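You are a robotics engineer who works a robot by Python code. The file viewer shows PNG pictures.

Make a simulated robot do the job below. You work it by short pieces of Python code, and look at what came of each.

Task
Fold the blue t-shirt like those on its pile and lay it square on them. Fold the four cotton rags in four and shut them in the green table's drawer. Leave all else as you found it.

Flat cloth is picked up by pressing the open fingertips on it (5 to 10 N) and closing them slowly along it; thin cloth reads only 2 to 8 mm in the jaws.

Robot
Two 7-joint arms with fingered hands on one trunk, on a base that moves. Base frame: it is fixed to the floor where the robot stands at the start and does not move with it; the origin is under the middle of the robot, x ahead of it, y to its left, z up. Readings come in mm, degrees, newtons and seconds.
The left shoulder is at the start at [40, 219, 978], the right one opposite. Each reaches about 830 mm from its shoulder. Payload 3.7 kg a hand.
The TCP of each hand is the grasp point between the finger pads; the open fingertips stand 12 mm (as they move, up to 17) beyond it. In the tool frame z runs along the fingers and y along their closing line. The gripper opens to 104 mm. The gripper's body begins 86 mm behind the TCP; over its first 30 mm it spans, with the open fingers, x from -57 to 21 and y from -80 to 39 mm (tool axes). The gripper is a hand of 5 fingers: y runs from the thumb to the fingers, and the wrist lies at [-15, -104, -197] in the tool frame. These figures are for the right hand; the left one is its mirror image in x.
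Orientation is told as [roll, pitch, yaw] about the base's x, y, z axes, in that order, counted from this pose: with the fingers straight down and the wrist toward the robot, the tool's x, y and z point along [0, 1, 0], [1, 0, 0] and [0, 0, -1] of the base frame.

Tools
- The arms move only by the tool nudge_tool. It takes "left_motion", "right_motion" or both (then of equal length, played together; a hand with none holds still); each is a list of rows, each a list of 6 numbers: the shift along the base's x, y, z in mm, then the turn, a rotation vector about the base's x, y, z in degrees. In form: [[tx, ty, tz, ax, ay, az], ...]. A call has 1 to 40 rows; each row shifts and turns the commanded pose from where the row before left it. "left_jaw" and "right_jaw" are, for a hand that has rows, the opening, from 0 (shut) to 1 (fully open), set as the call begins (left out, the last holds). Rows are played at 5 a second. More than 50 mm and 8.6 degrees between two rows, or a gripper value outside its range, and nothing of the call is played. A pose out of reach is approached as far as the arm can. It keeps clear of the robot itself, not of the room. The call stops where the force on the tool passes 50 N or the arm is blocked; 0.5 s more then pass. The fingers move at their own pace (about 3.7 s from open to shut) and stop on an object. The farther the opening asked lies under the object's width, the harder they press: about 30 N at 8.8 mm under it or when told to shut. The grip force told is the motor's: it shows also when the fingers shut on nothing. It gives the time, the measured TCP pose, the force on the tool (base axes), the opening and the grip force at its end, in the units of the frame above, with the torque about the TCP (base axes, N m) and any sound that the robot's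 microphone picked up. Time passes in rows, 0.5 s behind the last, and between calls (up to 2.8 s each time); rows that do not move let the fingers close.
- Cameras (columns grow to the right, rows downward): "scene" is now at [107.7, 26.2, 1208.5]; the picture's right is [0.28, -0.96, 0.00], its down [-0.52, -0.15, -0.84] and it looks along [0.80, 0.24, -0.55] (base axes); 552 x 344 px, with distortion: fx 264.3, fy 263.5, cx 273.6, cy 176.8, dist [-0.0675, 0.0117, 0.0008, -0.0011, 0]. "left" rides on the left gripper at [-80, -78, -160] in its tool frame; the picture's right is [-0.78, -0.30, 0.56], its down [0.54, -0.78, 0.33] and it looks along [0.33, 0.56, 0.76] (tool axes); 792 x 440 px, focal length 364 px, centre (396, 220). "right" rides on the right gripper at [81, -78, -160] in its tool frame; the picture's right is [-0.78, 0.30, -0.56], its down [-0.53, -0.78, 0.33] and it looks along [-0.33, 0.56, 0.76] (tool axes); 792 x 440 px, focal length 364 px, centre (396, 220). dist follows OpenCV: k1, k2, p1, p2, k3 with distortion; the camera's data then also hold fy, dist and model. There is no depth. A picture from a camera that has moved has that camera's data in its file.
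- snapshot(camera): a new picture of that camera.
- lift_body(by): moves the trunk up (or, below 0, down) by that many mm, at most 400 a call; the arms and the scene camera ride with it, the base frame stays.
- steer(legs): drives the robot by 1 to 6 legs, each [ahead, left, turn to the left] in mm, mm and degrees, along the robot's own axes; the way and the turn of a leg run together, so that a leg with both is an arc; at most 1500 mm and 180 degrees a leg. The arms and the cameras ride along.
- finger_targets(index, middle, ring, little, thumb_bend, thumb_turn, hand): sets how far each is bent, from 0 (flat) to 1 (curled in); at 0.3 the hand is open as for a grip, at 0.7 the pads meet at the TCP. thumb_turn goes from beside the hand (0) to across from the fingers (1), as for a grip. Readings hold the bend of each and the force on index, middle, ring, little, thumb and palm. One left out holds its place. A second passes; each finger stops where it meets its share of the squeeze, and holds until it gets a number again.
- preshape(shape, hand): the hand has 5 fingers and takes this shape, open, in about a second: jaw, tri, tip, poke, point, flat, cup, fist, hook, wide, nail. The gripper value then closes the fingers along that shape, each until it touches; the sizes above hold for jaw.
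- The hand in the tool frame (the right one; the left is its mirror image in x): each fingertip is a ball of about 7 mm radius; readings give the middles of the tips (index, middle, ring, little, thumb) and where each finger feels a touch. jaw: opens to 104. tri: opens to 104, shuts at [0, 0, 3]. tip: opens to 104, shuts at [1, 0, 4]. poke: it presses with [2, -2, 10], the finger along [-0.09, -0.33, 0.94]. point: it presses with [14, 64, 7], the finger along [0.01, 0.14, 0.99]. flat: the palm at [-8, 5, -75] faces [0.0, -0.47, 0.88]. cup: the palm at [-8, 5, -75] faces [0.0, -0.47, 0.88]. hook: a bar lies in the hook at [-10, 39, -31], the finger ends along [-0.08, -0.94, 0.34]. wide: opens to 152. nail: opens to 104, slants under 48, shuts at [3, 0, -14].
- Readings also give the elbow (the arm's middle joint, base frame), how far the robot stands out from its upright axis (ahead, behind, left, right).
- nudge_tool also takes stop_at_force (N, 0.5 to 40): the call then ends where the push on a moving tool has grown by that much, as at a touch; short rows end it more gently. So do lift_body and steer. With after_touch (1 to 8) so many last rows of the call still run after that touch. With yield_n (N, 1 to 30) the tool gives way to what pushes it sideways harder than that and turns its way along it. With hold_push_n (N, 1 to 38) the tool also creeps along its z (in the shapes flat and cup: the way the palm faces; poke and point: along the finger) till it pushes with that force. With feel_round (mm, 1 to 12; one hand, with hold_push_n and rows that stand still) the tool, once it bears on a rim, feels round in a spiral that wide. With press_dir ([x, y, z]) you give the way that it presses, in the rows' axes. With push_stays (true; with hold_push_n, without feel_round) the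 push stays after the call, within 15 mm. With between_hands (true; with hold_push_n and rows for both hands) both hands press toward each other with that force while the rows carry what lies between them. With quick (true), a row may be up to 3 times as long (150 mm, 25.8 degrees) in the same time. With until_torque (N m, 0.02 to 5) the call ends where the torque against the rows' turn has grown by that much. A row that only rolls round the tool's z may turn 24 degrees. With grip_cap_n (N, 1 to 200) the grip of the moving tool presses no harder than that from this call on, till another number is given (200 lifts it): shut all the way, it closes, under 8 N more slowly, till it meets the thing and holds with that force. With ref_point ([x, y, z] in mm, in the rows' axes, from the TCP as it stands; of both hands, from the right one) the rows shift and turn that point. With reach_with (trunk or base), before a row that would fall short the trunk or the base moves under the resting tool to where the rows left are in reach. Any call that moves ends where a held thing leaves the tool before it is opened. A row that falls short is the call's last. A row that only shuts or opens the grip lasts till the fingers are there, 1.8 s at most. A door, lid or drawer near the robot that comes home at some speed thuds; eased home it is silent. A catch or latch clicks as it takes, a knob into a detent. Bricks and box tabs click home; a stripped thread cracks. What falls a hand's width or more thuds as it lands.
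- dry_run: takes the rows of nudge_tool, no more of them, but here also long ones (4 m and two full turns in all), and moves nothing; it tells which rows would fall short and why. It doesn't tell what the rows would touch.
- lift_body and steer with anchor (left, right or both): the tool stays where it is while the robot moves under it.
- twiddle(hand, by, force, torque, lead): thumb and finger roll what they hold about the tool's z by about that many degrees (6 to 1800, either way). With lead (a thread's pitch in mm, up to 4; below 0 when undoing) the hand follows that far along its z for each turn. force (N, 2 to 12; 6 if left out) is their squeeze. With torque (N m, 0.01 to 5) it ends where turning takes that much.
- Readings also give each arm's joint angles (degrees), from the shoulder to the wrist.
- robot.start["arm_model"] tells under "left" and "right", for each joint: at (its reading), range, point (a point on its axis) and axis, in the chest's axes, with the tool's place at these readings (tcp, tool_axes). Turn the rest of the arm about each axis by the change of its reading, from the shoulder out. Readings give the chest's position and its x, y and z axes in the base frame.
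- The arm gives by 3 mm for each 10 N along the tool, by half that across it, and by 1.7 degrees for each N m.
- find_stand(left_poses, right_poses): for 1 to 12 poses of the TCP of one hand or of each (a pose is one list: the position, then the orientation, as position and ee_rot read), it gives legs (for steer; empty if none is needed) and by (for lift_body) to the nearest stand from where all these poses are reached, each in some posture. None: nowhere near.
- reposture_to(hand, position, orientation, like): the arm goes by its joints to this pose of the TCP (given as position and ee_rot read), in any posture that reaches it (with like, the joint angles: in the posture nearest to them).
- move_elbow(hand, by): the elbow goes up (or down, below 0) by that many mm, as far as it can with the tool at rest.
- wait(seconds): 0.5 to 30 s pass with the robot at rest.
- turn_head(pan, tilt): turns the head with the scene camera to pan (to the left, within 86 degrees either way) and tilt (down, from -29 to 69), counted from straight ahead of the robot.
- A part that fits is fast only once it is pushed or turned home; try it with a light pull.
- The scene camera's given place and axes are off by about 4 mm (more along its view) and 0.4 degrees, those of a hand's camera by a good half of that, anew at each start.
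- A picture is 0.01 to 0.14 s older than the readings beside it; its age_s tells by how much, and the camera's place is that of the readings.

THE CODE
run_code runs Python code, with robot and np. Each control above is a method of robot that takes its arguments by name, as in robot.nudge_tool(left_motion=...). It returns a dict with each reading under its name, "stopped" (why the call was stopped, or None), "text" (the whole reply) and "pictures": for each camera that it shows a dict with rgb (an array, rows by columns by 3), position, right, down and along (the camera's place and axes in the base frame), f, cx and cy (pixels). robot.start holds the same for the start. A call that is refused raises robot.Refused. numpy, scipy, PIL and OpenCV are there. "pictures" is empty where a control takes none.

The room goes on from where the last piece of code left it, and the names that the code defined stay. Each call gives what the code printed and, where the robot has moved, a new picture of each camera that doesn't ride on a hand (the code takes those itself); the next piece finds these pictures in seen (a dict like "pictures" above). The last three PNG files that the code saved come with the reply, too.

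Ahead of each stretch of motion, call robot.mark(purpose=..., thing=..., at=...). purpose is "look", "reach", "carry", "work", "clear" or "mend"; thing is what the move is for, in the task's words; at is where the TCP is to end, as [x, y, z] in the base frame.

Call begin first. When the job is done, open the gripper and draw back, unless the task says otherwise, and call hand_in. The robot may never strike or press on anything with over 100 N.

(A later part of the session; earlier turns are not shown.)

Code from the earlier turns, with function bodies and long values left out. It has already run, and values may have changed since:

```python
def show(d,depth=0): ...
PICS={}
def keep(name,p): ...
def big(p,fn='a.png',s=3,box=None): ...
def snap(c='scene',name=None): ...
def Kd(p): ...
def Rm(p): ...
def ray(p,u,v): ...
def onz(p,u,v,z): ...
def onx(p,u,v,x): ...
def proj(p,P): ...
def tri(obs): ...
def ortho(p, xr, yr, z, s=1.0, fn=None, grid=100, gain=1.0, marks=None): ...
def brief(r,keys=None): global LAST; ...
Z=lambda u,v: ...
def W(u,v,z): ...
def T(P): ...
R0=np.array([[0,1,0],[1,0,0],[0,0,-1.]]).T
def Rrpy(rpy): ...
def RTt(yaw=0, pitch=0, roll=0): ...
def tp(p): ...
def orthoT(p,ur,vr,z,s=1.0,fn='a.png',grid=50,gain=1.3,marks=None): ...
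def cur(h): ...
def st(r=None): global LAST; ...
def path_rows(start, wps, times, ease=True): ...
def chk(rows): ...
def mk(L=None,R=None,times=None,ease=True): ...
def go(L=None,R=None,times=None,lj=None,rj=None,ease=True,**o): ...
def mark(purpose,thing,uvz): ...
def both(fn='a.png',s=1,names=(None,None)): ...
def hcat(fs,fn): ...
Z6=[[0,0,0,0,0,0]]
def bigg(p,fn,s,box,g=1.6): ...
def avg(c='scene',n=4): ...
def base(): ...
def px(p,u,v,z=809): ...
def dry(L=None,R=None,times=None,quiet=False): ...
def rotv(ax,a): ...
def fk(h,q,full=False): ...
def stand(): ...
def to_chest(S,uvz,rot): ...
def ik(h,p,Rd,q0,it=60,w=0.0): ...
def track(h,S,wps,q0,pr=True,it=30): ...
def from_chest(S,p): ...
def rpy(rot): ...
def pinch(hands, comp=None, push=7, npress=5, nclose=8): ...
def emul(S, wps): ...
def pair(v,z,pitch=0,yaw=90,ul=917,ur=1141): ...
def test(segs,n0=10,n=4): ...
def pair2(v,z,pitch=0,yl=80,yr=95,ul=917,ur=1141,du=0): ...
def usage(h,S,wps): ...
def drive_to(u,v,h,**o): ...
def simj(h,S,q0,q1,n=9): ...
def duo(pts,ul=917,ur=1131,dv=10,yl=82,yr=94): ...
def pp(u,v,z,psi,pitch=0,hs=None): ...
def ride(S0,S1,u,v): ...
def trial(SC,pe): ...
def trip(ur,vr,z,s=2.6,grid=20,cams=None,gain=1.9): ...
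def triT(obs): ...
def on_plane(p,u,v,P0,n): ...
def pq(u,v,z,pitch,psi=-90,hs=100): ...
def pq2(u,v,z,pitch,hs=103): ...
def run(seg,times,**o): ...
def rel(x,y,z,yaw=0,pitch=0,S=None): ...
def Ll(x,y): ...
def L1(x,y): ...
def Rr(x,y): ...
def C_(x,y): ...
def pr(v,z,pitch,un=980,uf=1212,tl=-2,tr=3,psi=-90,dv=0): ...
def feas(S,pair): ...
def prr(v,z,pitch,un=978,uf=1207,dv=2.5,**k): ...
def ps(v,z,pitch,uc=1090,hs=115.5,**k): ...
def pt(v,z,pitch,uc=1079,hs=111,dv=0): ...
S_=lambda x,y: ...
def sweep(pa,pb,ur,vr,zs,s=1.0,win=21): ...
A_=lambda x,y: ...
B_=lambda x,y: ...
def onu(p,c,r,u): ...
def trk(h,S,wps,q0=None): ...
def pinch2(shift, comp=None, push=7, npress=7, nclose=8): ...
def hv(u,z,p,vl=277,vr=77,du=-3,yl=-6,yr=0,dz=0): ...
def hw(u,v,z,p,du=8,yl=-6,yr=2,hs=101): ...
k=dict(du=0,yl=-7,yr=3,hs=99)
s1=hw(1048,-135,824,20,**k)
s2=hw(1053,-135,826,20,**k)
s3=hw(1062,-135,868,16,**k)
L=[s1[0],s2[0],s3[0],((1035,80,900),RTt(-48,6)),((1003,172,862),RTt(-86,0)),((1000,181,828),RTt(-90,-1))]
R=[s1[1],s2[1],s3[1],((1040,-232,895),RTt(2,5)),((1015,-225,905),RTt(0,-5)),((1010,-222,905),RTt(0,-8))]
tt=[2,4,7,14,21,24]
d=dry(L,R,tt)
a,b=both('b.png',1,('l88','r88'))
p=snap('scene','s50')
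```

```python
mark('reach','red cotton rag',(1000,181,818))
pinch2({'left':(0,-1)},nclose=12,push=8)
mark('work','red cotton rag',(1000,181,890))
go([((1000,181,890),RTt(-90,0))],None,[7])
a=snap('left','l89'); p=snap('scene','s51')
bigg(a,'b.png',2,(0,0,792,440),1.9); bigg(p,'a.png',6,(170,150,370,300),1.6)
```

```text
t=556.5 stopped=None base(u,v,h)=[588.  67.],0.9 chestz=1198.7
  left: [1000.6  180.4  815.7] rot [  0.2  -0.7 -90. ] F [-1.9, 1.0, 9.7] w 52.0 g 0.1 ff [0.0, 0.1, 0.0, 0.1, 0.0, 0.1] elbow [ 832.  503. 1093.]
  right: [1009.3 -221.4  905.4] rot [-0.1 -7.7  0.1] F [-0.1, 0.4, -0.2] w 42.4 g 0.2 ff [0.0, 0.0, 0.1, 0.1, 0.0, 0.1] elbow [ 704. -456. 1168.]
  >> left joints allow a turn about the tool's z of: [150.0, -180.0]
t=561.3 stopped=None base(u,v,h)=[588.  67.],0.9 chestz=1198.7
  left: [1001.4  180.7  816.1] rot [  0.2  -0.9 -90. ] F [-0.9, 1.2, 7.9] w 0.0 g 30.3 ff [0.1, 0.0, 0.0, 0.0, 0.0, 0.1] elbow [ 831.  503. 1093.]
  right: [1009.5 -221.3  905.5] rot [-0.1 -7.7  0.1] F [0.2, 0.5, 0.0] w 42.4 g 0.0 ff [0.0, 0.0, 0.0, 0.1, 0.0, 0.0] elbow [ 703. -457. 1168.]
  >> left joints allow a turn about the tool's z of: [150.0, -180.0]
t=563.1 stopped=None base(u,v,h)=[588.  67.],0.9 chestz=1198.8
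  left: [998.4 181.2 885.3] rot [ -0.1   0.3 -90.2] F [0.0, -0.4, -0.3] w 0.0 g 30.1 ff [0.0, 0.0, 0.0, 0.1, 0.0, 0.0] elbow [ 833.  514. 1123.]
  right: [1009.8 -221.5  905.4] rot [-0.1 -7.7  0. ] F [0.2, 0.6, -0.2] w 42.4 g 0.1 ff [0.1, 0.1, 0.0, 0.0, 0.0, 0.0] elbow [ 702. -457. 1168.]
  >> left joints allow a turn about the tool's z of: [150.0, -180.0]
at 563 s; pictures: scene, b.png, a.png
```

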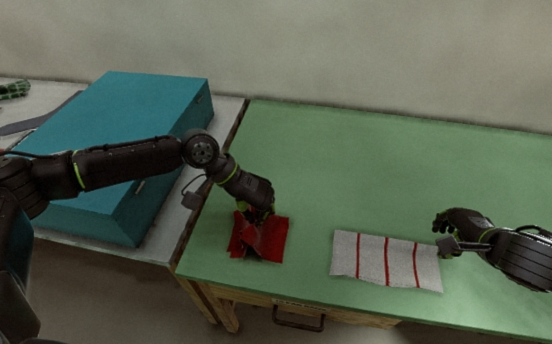

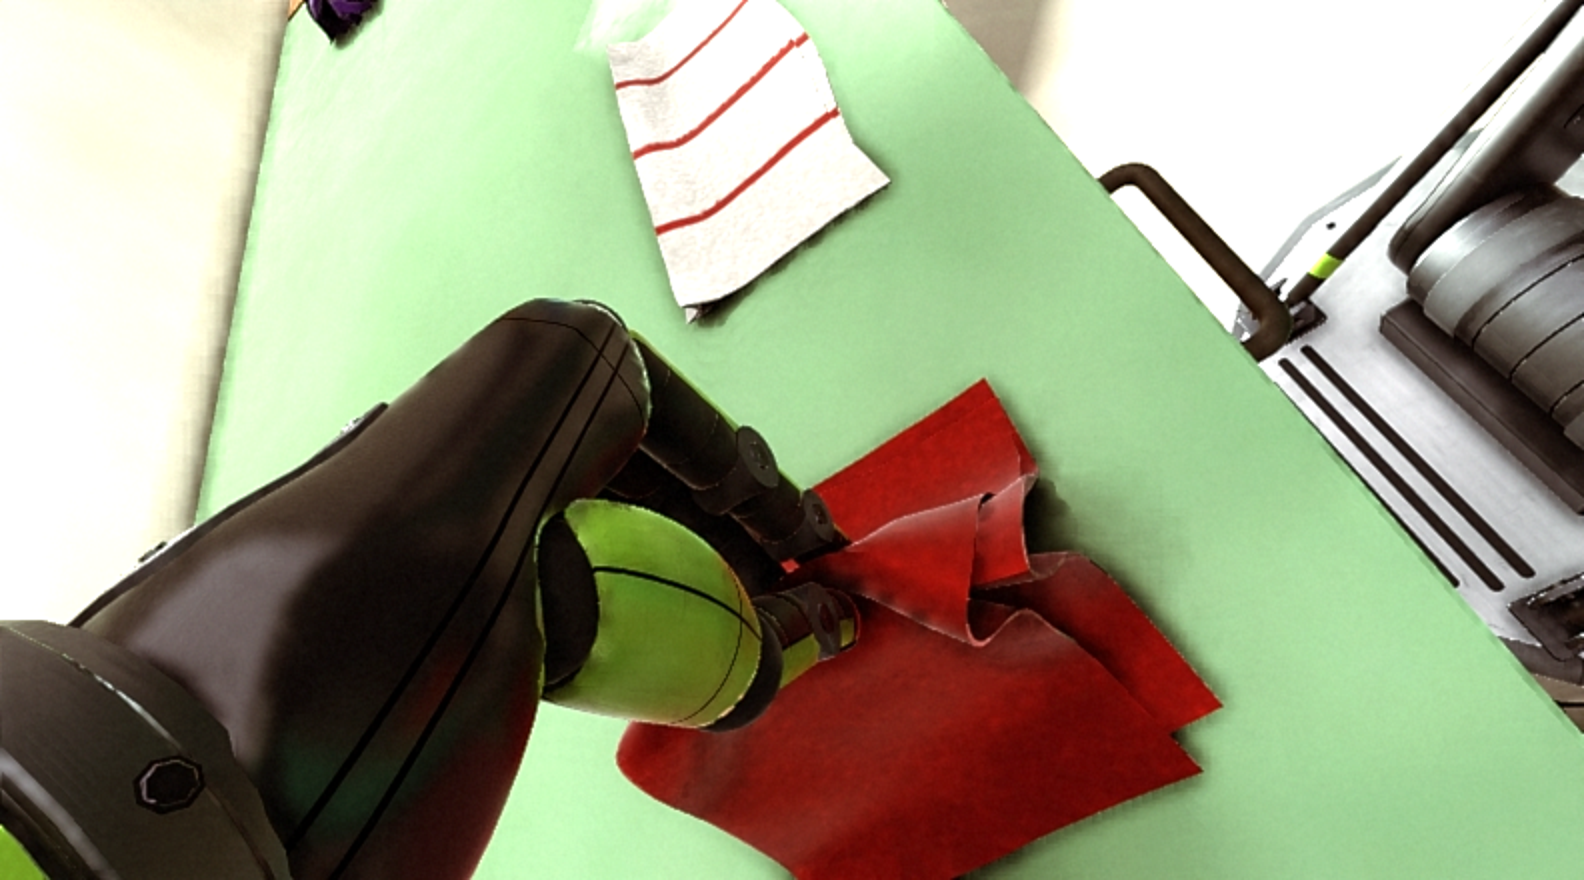

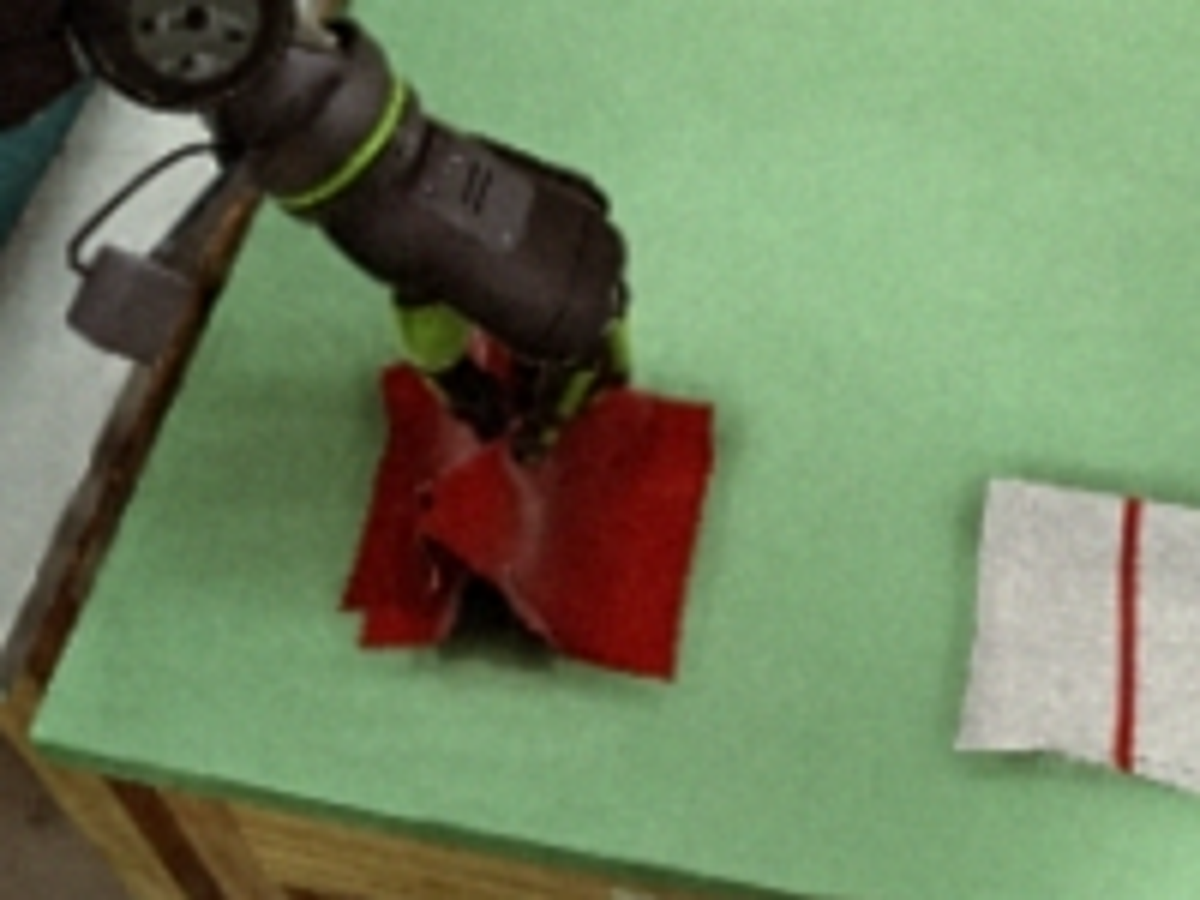

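```python
mark('work','red cotton rag',(985,200,985))
go([((998,183,945),RTt(-90,0)),((985,200,985),RTt(-90,3))],None,[5,9])
a,b=both('c.png',1,('l90','r90')); p=snap('scene','s52')
bigg(a,'b.png',2,(0,0,792,440),1.9); bigg(p,'a.png',6,(150,130,350,300),1.6)
```

```text
t=565.3 stopped=None base(u,v,h)=[588.  67.],0.9 chestz=1198.5
  left: [985.2 200.1 985. ] rot [ -0.    2.7 -89.7] F [0.3, -0.1, -0.4] w 0.0 g 29.4 ff [0.0, 0.0, 0.0, 0.0, 0.1, 0.1] elbow [ 825.  532. 1170.]
  right: [1009.5 -221.2  905.5] rot [-0.2 -7.7 -0. ] F [0.0, 0.5, 0.1] w 42.4 g 0.0 ff [0.0, 0.0, 0.0, 0.1, 0.0, 0.0] elbow [ 702. -457. 1168.]
  >> left joints allow a turn about the tool's z of: [160.0, -170.0]
at 566 s; pictures: scene, c.png, b.png, a.png
```

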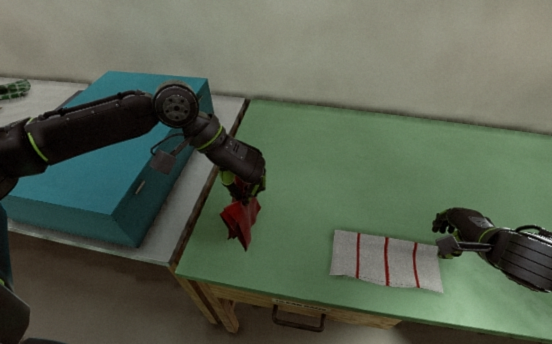

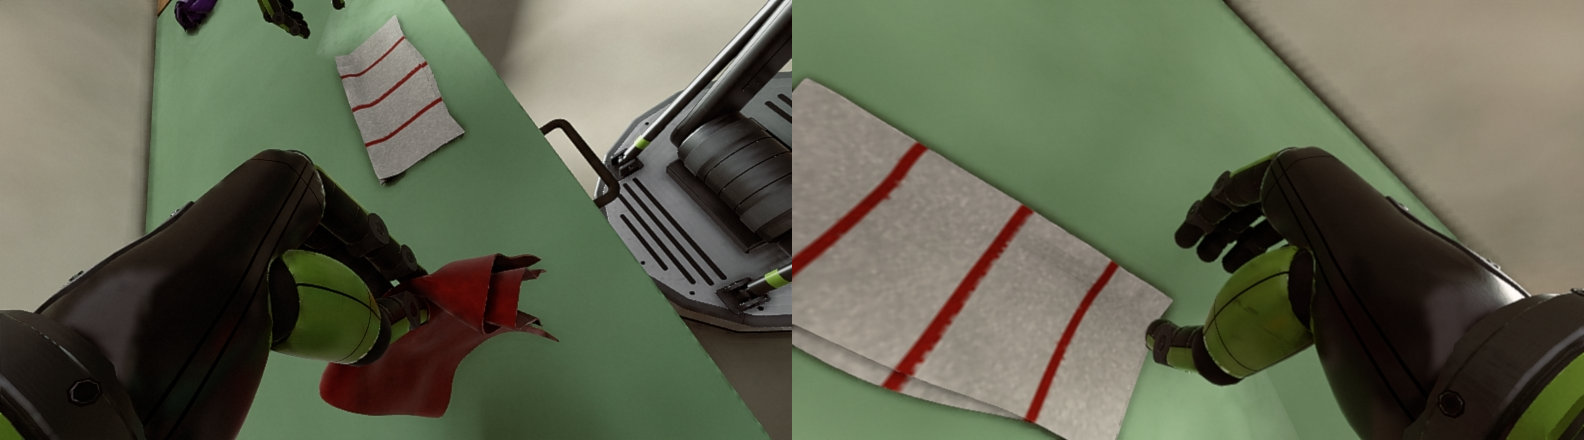

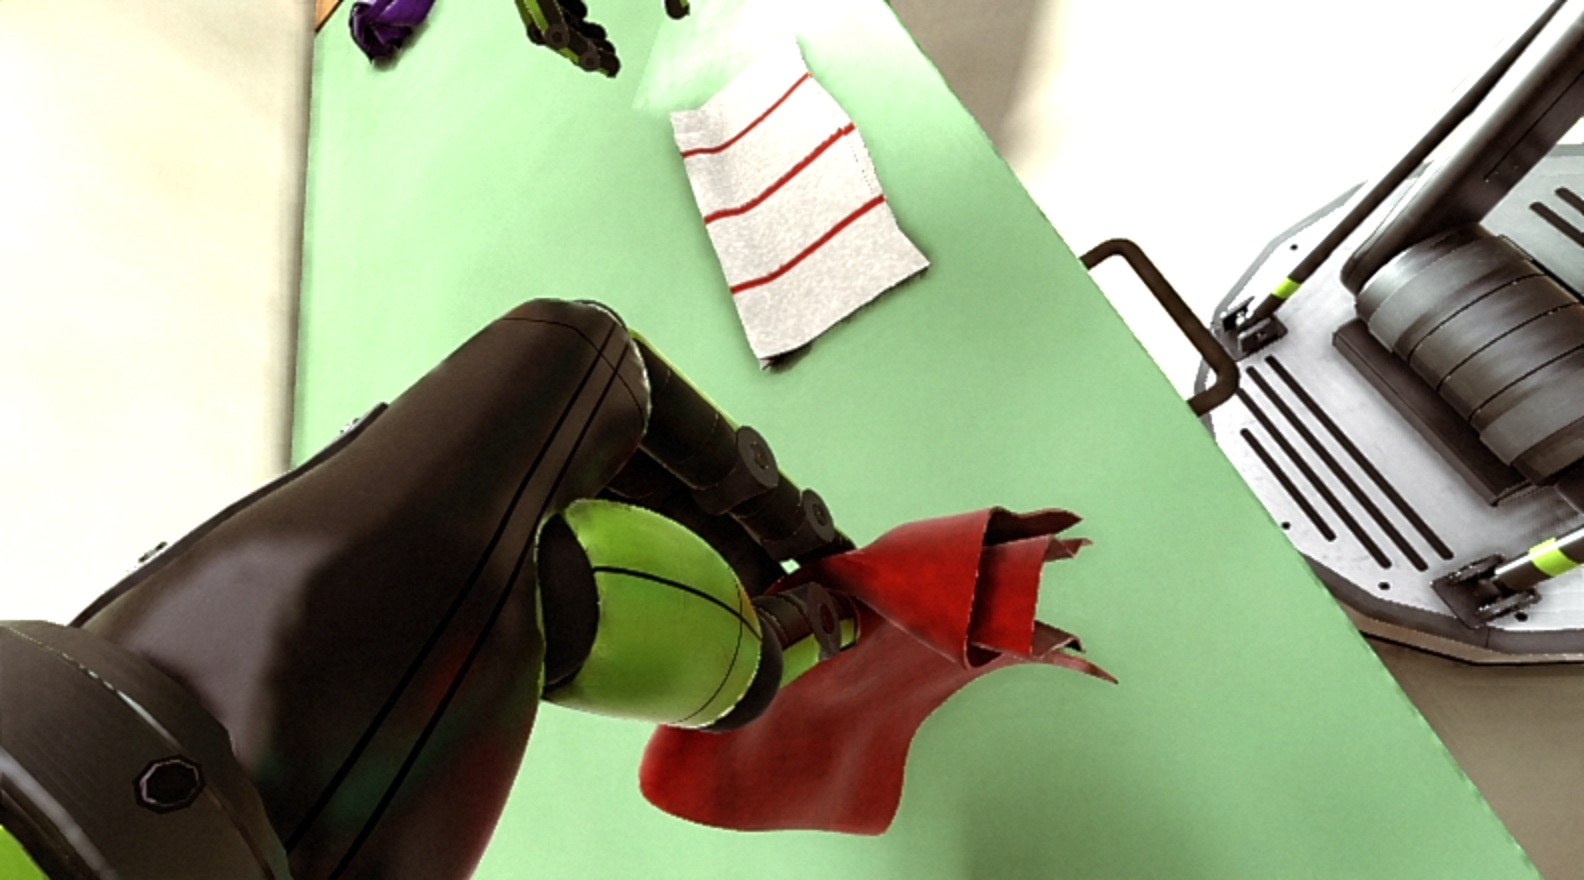

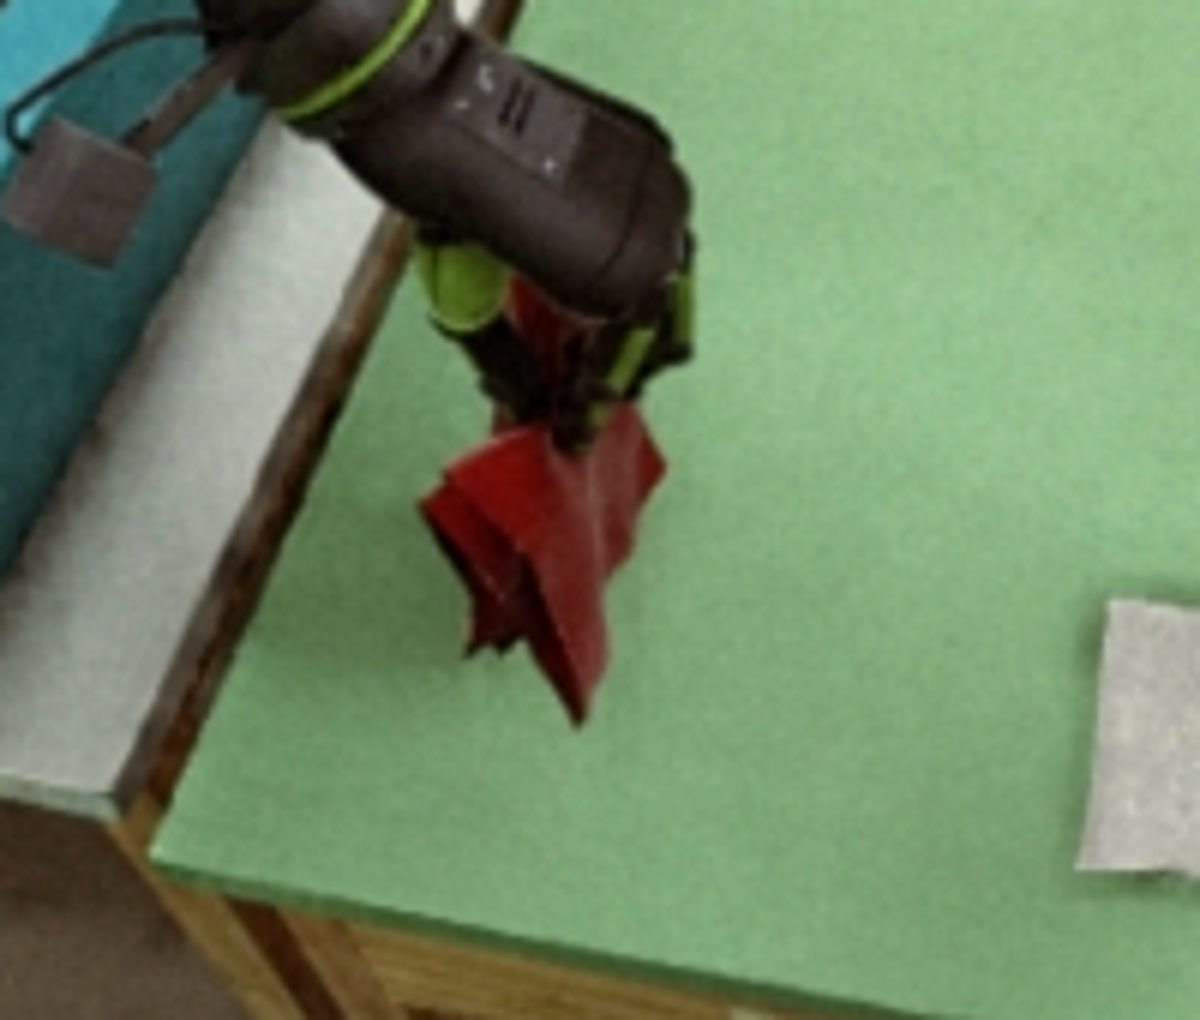

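```python
mark('reach',"green table's drawer",(830,65,735))
r=drive_to(425,90,0)
Rr=RTt(0,-30)
R=[((805,-60,860),RTt(0,-20)),((805,55,775),Rr),((826,66,732),Rr)]
d=dry(None,R+[((847,66,696),Rr),((720,66,696),Rr),((615,66,696),RTt(0,-22))],[5,10,13,16,22,28])
assert 'every row is in reach' in d['text']
go(None,R,[5,10,13],rj=0.24)
b=snap('right','r91'); p=snap('scene','s53'); a=snap('left','l91')
bigg(b,'b.png',2,(0,0,792,440),1.9); bigg(p,'a.png',3,(0,0,552,344),1.4)
```

```text
leg [-163.1   24.5   -0.9]
t=568.2 stopped=None base(u,v,h)=[420.  94.],-0.3 chestz=1198.4
  left: [824.6 217.  985. ] rot [  0.    2.6 -90.8] F [0.2, 0.4, -0.6] w 0.0 g 30.1 ff [0.0, 0.1, 0.0, 0.1, 0.0, 0.0] elbow [ 670.  551. 1170.]
  right: [ 840.8 -204.5  905. ] rot [-0.2 -7.7 -1. ] F [-0.1, 0.3, 0.1] w 42.4 g 0.1 ff [0.1, 0.1, 0.0, 0.0, 0.0, 0.1] elbow [ 530. -434. 1168.]
{'right_motion': (33.6, 2.5)} every row is in reach
t=572.0 stopped=None base(u,v,h)=[420.  94.],-0.3 chestz=1198.7
  left: [824.9 218.4 984.5] rot [  0.    2.6 -90.8] F [0.0, -0.4, -0.7] w 0.0 g 30.4 ff [0.0, 0.0, 0.1, 0.0, 0.1, 0.0] elbow [ 670.  551. 1170.]
  right: [826.5  65.6 732.4] rot [ -0.  -29.8  -0.1] F [-0.7, 0.5, -0.4] w 24.4 g 0.0 ff [0.0, 0.1, 0.0, 0.0, 0.0, 0.0] elbow [ 641. -225.  957.]
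  >> right joints allow a turn about the tool's z of: [110.0, -120.0]
at 572 s; pictures: scene, b.png, a.png
```

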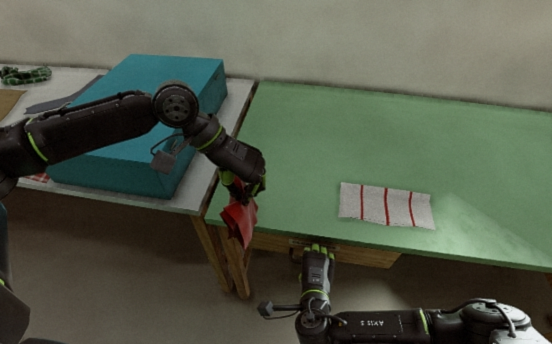

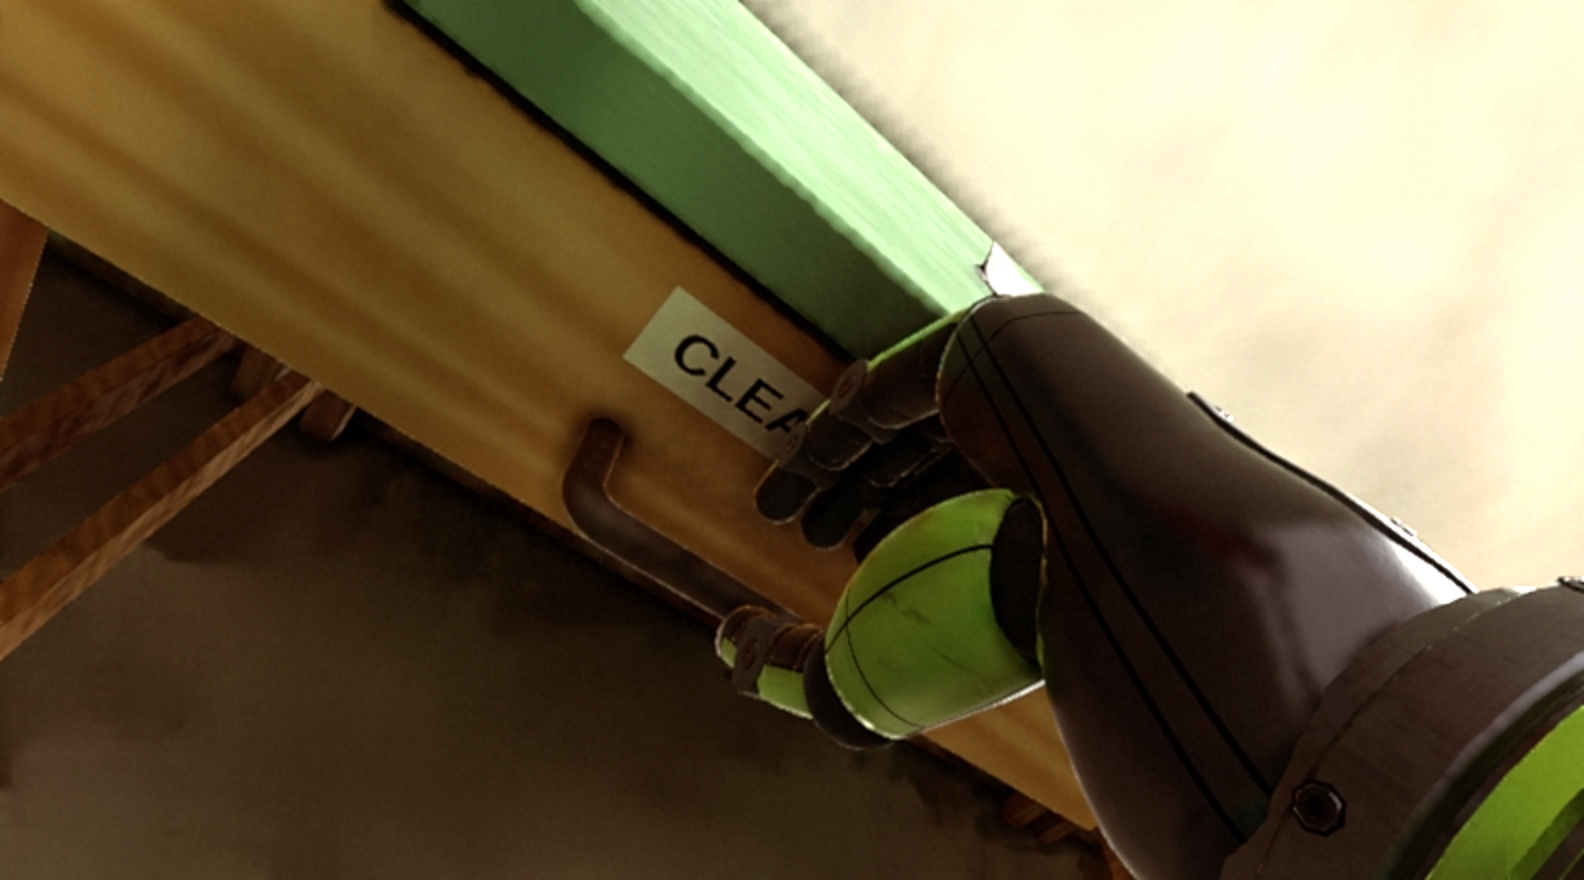

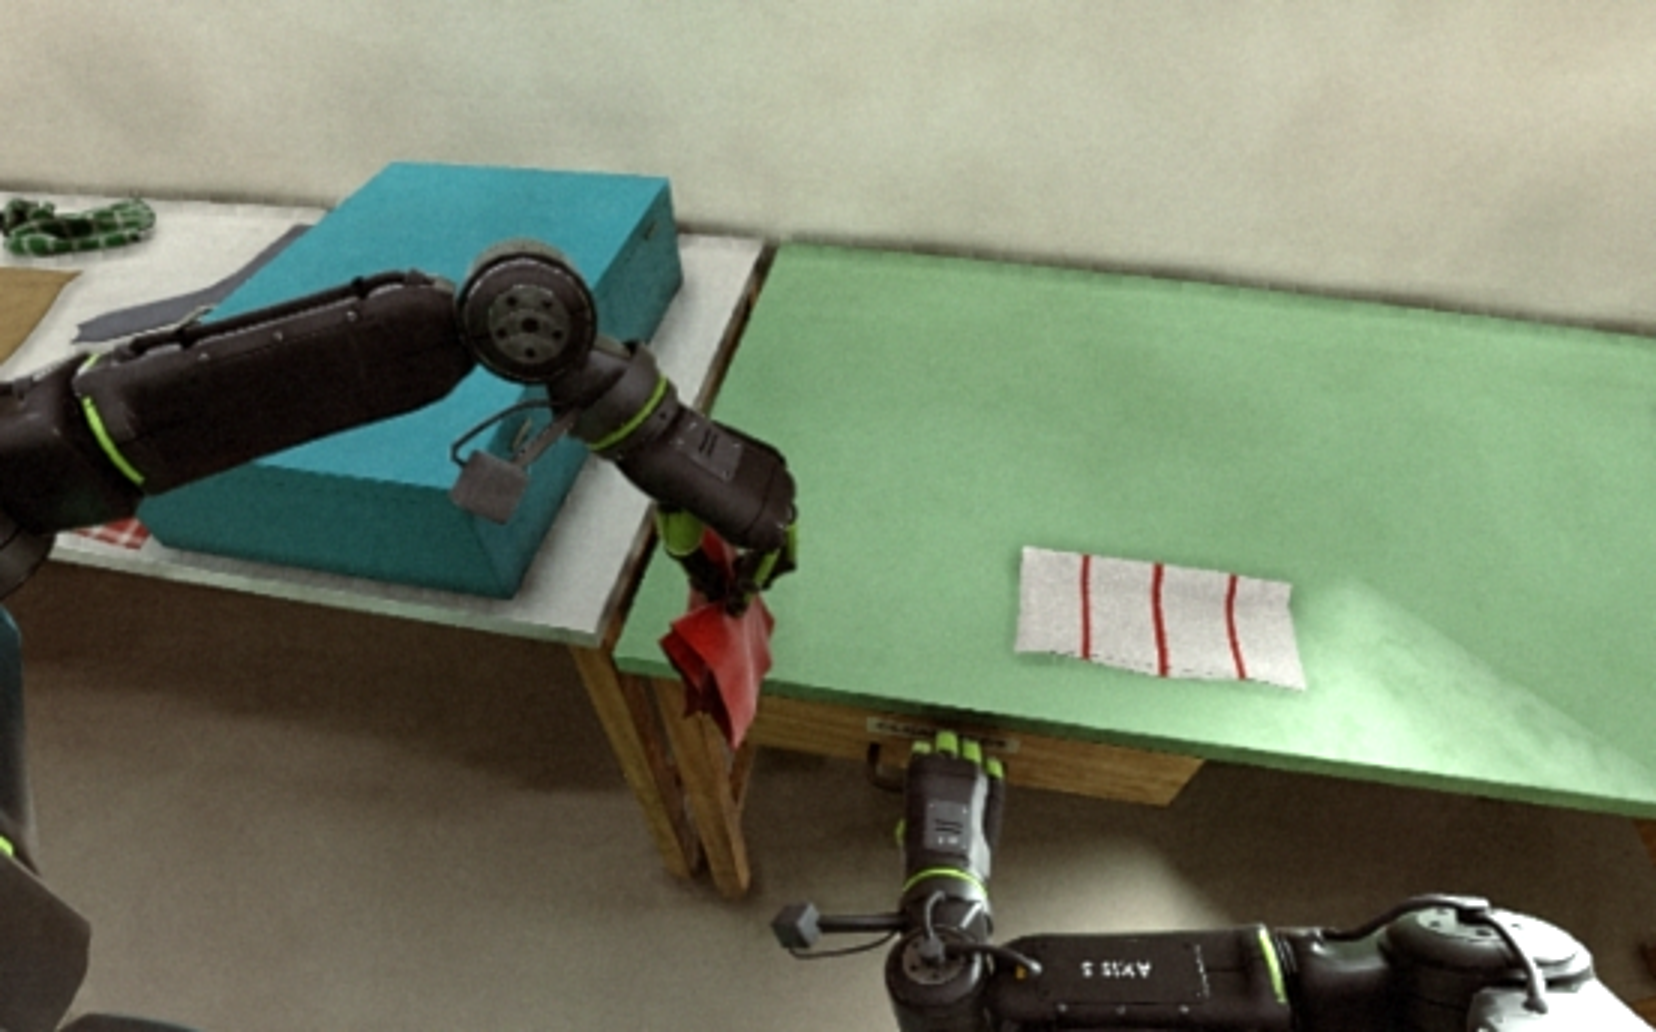

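```python
b=PICS['r91']
print('root',onu(b,604/2,432/2,877), 'label',onu(b,623/2,357/2,877),onu(b,678/2,287/2,877),'edge top',onu(b,700/2,113/2,872),'edge bottom',onu(b,600/2,170/2,872))
for z in (702,706,710): print(z,px(b,604/2,432/2,z),px(b,640/2,545/2,z),px(b,720/2,592/2,z))
# predicted tips
P,Rm=cur('right'); M=Rm.as_matrix()@R0
for t in LAST['right_fingertips']: print((proj(b,P+M@np.array(t))[0]*2).round())
```

```text
root [877. 116. 709.] label [877. 125. 734.] [877. 124. 762.] edge top [872. 145. 803.] edge bottom [872. 157. 777.]
702 [888.4 114.1 702. ] [846.3  92.3 702. ] [845.8  63.6 702. ]
706 [881.9 115.1 706. ] [841.2  93.9 706. ] [840.6  66.1 706. ]
710 [875.5 116.  710. ] [836.   95.5 710. ] [835.5  68.6 710. ]
Traceback (most recent call last):
  File "code171", line 6, in <module>
    for t in LAST['right_fingertips']: print((proj(b,P+M@np.array(t))[0]*2).round())
                                              ~~~~^^^^^^^^^^^^^^^^^^^
  File "code4", line 19, in proj
    c=(P-np.array(p['position']))@Rm(p)
                                  ~~^^^
TypeError: 'scipy.spatial.transform._rotation.Rotation' object is not callable
at 572 s; pictures: none, as the robot has not moved
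```

```python
def Rm(p):
    R=np.array([p['right'],p['down'],p['along']],float).T
    U,S,Vt=np.linalg.svd(R); return U@Vt
mark('reach',"green table's drawer",(843,66,700))
go(None,[((843,66,700),RTt(0,-30))],[6],stop_at_force=6)
if LAST['stopped'] is None:
    r=robot.nudge_tool(right_motion=Z6*3,right_jaw=0); st(r)
b=snap('right','r92'); bigg(b,'b.png',2,(0,0,792,440),1.9)
```

```text
t=573.9 stopped=None base(u,v,h)=[420.  94.],-0.3 chestz=1198.7
  left: [824.4 218.6 984.7] rot [  0.    2.6 -90.8] F [0.1, -0.6, -0.8] w 0.0 g 30.4 ff [0.1, 0.1, 0.0, 0.0, 0.0, 0.0] elbow [ 670.  551. 1170.]
  right: [841.4  66.3 700.2] rot [  0.2 -30.3  -0.2] F [-2.8, 0.6, 0.1] w 24.0 g 0.2 ff [0.0, 2.1, 0.0, 0.0, 0.0, 0.0] elbow [ 640. -212.  951.]
  >> right joints allow a turn about the tool's z of: [100.0, -110.0]
t=575.8 stopped=None base(u,v,h)=[420.  94.],-0.3 chestz=1198.9
  left: [825.2 218.4 984.5] rot [  0.    2.6 -90.8] F [0.2, -0.5, -0.7] w 0.0 g 30.3 ff [0.0, 0.1, 0.0, 0.0, 0.0, 0.0] elbow [ 670.  552. 1170.]
  right: [843.2  65.6 697.2] rot [ -0.4 -30.1   0.6] F [1.4, 0.7, -2.4] w 0.0 g 29.9 ff [16.1, 3.2, 4.0, 7.7, 30.6, 0.0] elbow [ 640. -212.  951.]
  >> right joints allow a turn about the tool's z of: [100.0, -110.0]
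at 576 s; pictures: scene, b.png
```

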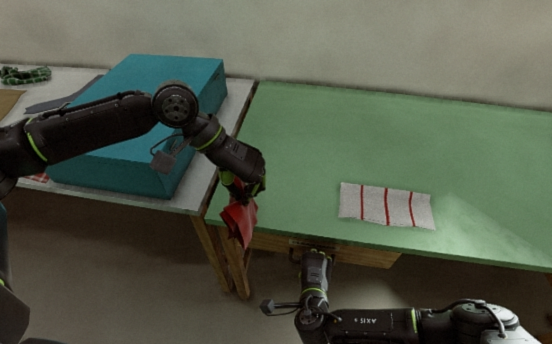

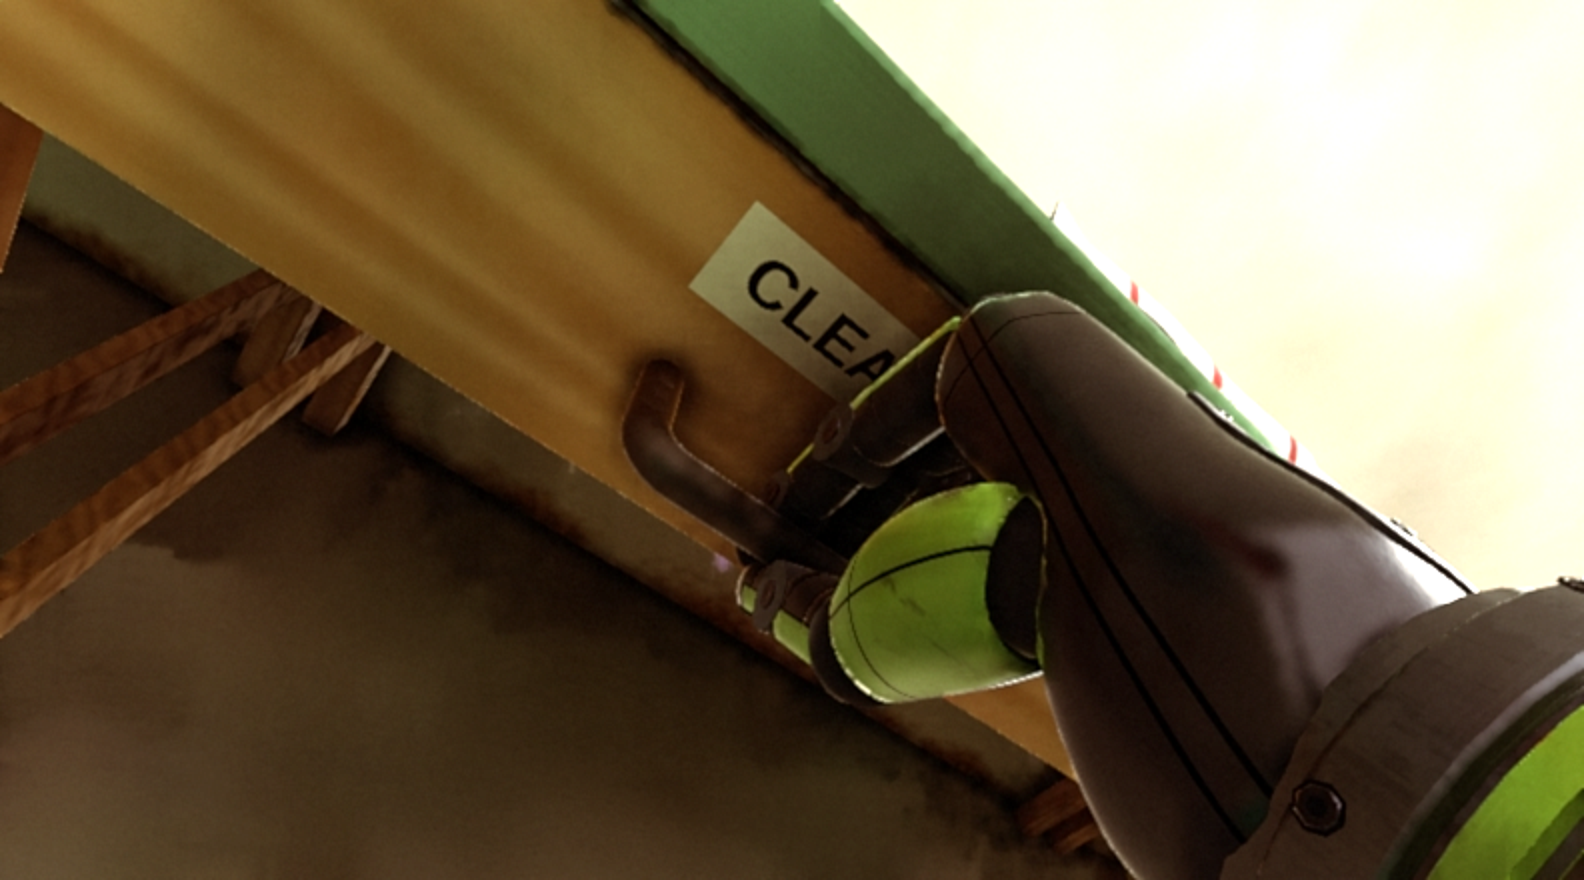

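```python
mark('work',"green table's drawer",(613,66,698))
go(None,[((823,66,698),RTt(0,-30))],[4],stop_at_force=22,ease=False)
if LAST['stopped'] is None:
    go(None,[((720,66,698),RTt(0,-28)),((613,66,698),RTt(0,-22))],[8,18],yield_n=8)
p=avg('scene',3); PICS['s54']=p; bigg(p,'a.png',3,(0,0,552,344),1.5)
a=snap('left','l93'); bigg(a,'b.png',2,(0,0,792,440),1.9)
```

```text
t=577.0 stopped=None base(u,v,h)=[420.  94.],-0.3 chestz=1198.9
  left: [825.4 218.6 984.3] rot [ -0.1   2.6 -90.8] F [0.3, -0.4, -0.6] w 0.0 g 30.0 ff [0.0, 0.1, 0.0, 0.1, 0.1, 0.0] elbow [ 670.  552. 1170.]
  right: [824.4  65.6 697.3] rot [ -0.3 -30.1   0.6] F [2.5, 1.9, -5.8] w 0.0 g 29.8 ff [16.5, 3.1, 4.4, 7.4, 31.1, 0.0] elbow [ 632. -214.  947.]
  >> right joints allow a turn about the tool's z of: [110.0, -120.0]
t=581.0 stopped=None base(u,v,h)=[420.  94.],-0.3 chestz=1198.8
  left: [824.9 218.6 984.4] rot [  0.    2.6 -90.8] F [0.4, -0.2, -0.6] w 0.0 g 29.8 ff [0.1, 0.0, 0.0, 0.0, 0.0, 0.0] elbow [ 670.  551. 1170.]
  right: [614.   66.5 695.4] rot [  0.  -23.1  -0.5] F [3.7, 2.5, -7.3] w 0.0 g 29.6 ff [15.5, 3.7, 3.5, 6.8, 31.4, 0.1] elbow [ 526. -219.  903.]
  >> right joints allow a turn about the tool's z of: [80.0, -230.0]
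at 581 s; pictures: scene, a.png, b.png
```

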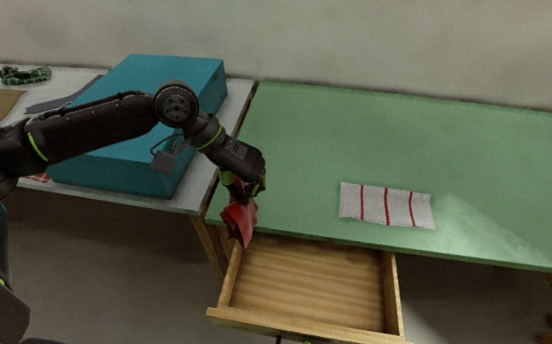

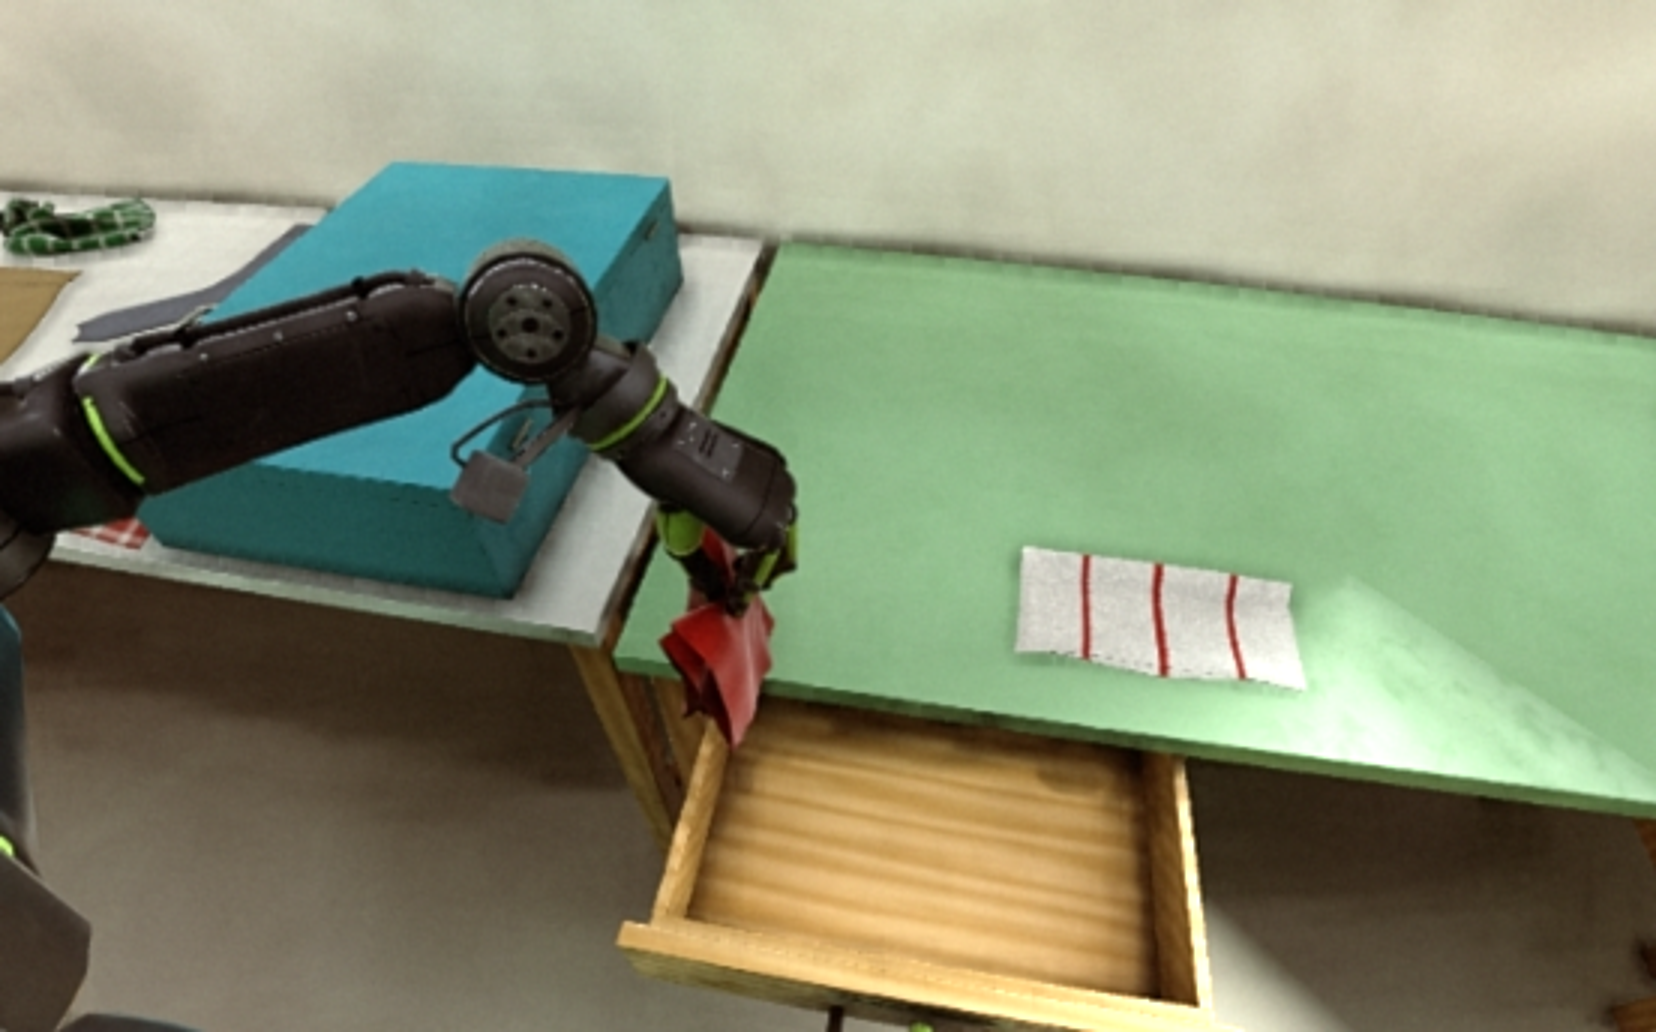

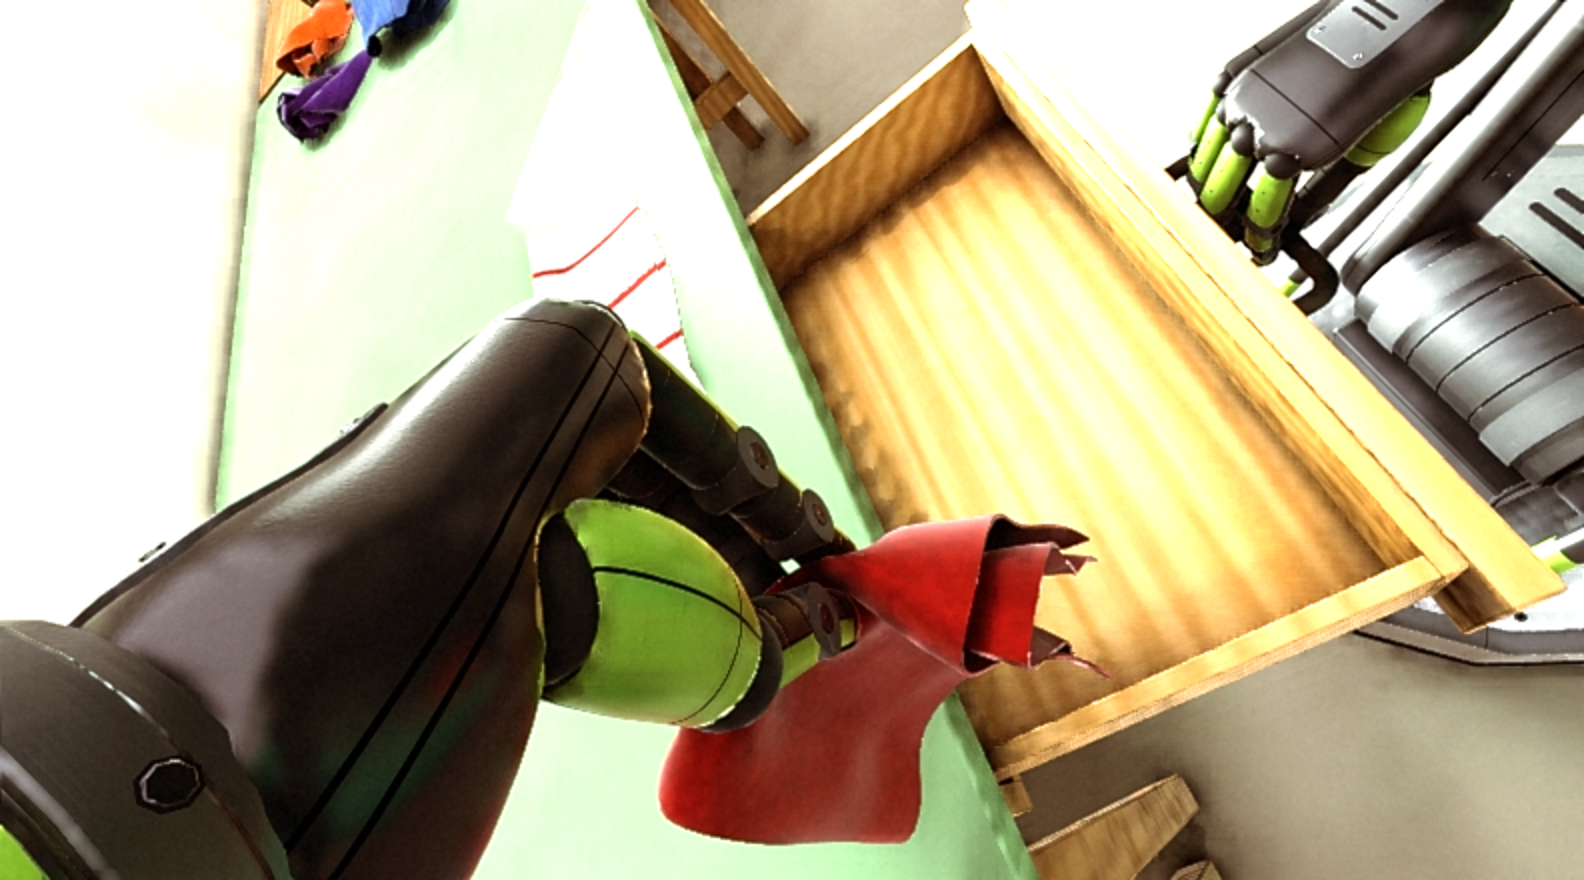

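```python
p=PICS['s54']; a=PICS['l93']
A1=triT([(p,1197/3,1005/3),(a,972/2,42/2)]); A2=triT([(p,683/3,918/3),(a,1425/2,560/2)]); print(A1,A2)
def onv(p,c,r,v):
    o=T(p['position']); d=T(ray(p,c,r)); return (o+d*(v-o[1])/d[1]).round()
print('floor corner',onv(a,1005/2,117/2,A1[0][1]),onu(a,1005/2,117/2,A1[0][0]),'floor line',onv(a,790/2,288/2,A1[0][1]),onv(p,1143/3,760/3,A1[0][1]),onv(p,1158/3,990/3,A1[0][1]),onv(p,728/3,745/3,A2[0][1]),onv(p,690/3,912/3,A2[0][1]))
print('front panel',triT([(p,617/3,942/3),(a,1562/2,590/2)]),triT([(p,623/3,921/3),(a,1515/2,612/2)]))
print('right wall top far',triT([(p,1173/3,757/3),(a,752/2,225/2)]))
```

```text
(array([ 670., -132.,  784.]), [array([-1.3,  2.2]), array([-4.1,  0.2])]) (array([675., 250., 761.]), [array([-4. ,  1.7]), array([-14.6,  -5.2])])
floor corner [ 667. -132.  704.] [ 670. -117.  720.] floor line [ 875. -132.  704.] [ 891. -132.  728.] [ 698. -132.  716.] [843. 250. 728.] [700. 250. 702.]
front panel (array([649., 284., 779.]), [array([-1.4,  0.5]), array([-5.9, -2.1])]) (array([664., 285., 778.]), [array([-1.3,  0.5]), array([-5.4, -2.1])])
right wall top far (array([ 862., -136.,  783.]), [array([-0.7,  1.9]), array([-3.5,  0.2])])
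at 581 s; pictures: none, as the robot has not moved
```

```python
p=PICS['s54']; a=PICS['l93']
print('panel top-left outer',onu(p,617/3,942/3,648),onu(a,1562/2,590/2,648))
for z in (755,765,775):
    print(z,'scene R',px(p,1197/3,1005/3,z),px(p,1173/3,757/3,z),'L',px(p,683/3,918/3,z),'| left R',px(a,972/2,42/2,z),px(a,752/2,225/2,z),'L',px(a,1425/2,560/2,z),px(a,1000/2,742/2,z))
for z in (675,685,695,705):
    print(z,'scene R',px(p,1143/3,760/3,z),px(p,1158/3,990/3,z),'L',px(p,728/3,745/3,z),px(p,690/3,912/3,z),'| left corner',px(a,1005/2,117/2,z),px(a,790/2,288/2,z),px(a,1385/2,565/2,z))
bigg(p,'a.png',7,(195,220,420,344),1.7)
```

```text
panel top-left outer [648. 278. 791.] [648. 287. 782.]
755 scene R [ 681.6 -146.5  755. ] [ 883.4 -149.8  755. ] L [681.4 243.5 755. ] | left R [ 660.1 -160.1  755. ] [ 865.8 -163.7  755. ] L [668.4 258.1 755. ] [866.9 251.3 755. ]
765 scene R [ 679.2 -142.6  765. ] [ 877.8 -145.8  765. ] L [679.  241.4 765. ] | left R [ 662.3 -148.6  765. ] [ 862.7 -152.1  765. ] L [670.3 258.9 765. ] [863.8 252.3 765. ]
775 scene R [ 676.7 -138.7  775. ] [ 872.3 -141.8  775. ] L [676.6 239.3 775. ] | left R [ 664.4 -137.1  775. ] [ 859.6 -140.5  775. ] L [672.3 259.7 775. ] [860.7 253.3 775. ]
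675 scene R [ 919.6 -150.8  675. ] [ 708.2 -146.2  675. ] L [868.5 261.1 675. ] [706.8 255.3 675. ] | left corner [ 662.  -159.8  675. ] [ 884.1 -160.   675. ] [667.7 245.9 675. ]
685 scene R [ 914.2 -147.3  685. ] [ 705.6 -142.7  685. ] L [863.8 259.  685. ] [704.3 253.3 685. ] | left corner [ 663.8 -150.2  685. ] [ 881.2 -150.5  685. ] [669.4 246.8 685. ]
695 scene R [ 908.8 -143.7  695. ] [ 703.1 -139.3  695. ] L [859.1 256.9 695. ] [701.8 251.3 695. ] | left corner [ 665.6 -140.7  695. ] [ 878.2 -140.9  695. ] [671.  247.8 695. ]
705 scene R [ 903.3 -140.2  705. ] [ 700.6 -135.8  705. ] L [854.3 254.8 705. ] [699.3 249.3 705. ] | left corner [ 667.3 -131.1  705. ] [ 875.3 -131.4  705. ] [672.6 248.7 705. ]
at 581 s; pictures: a.png
```

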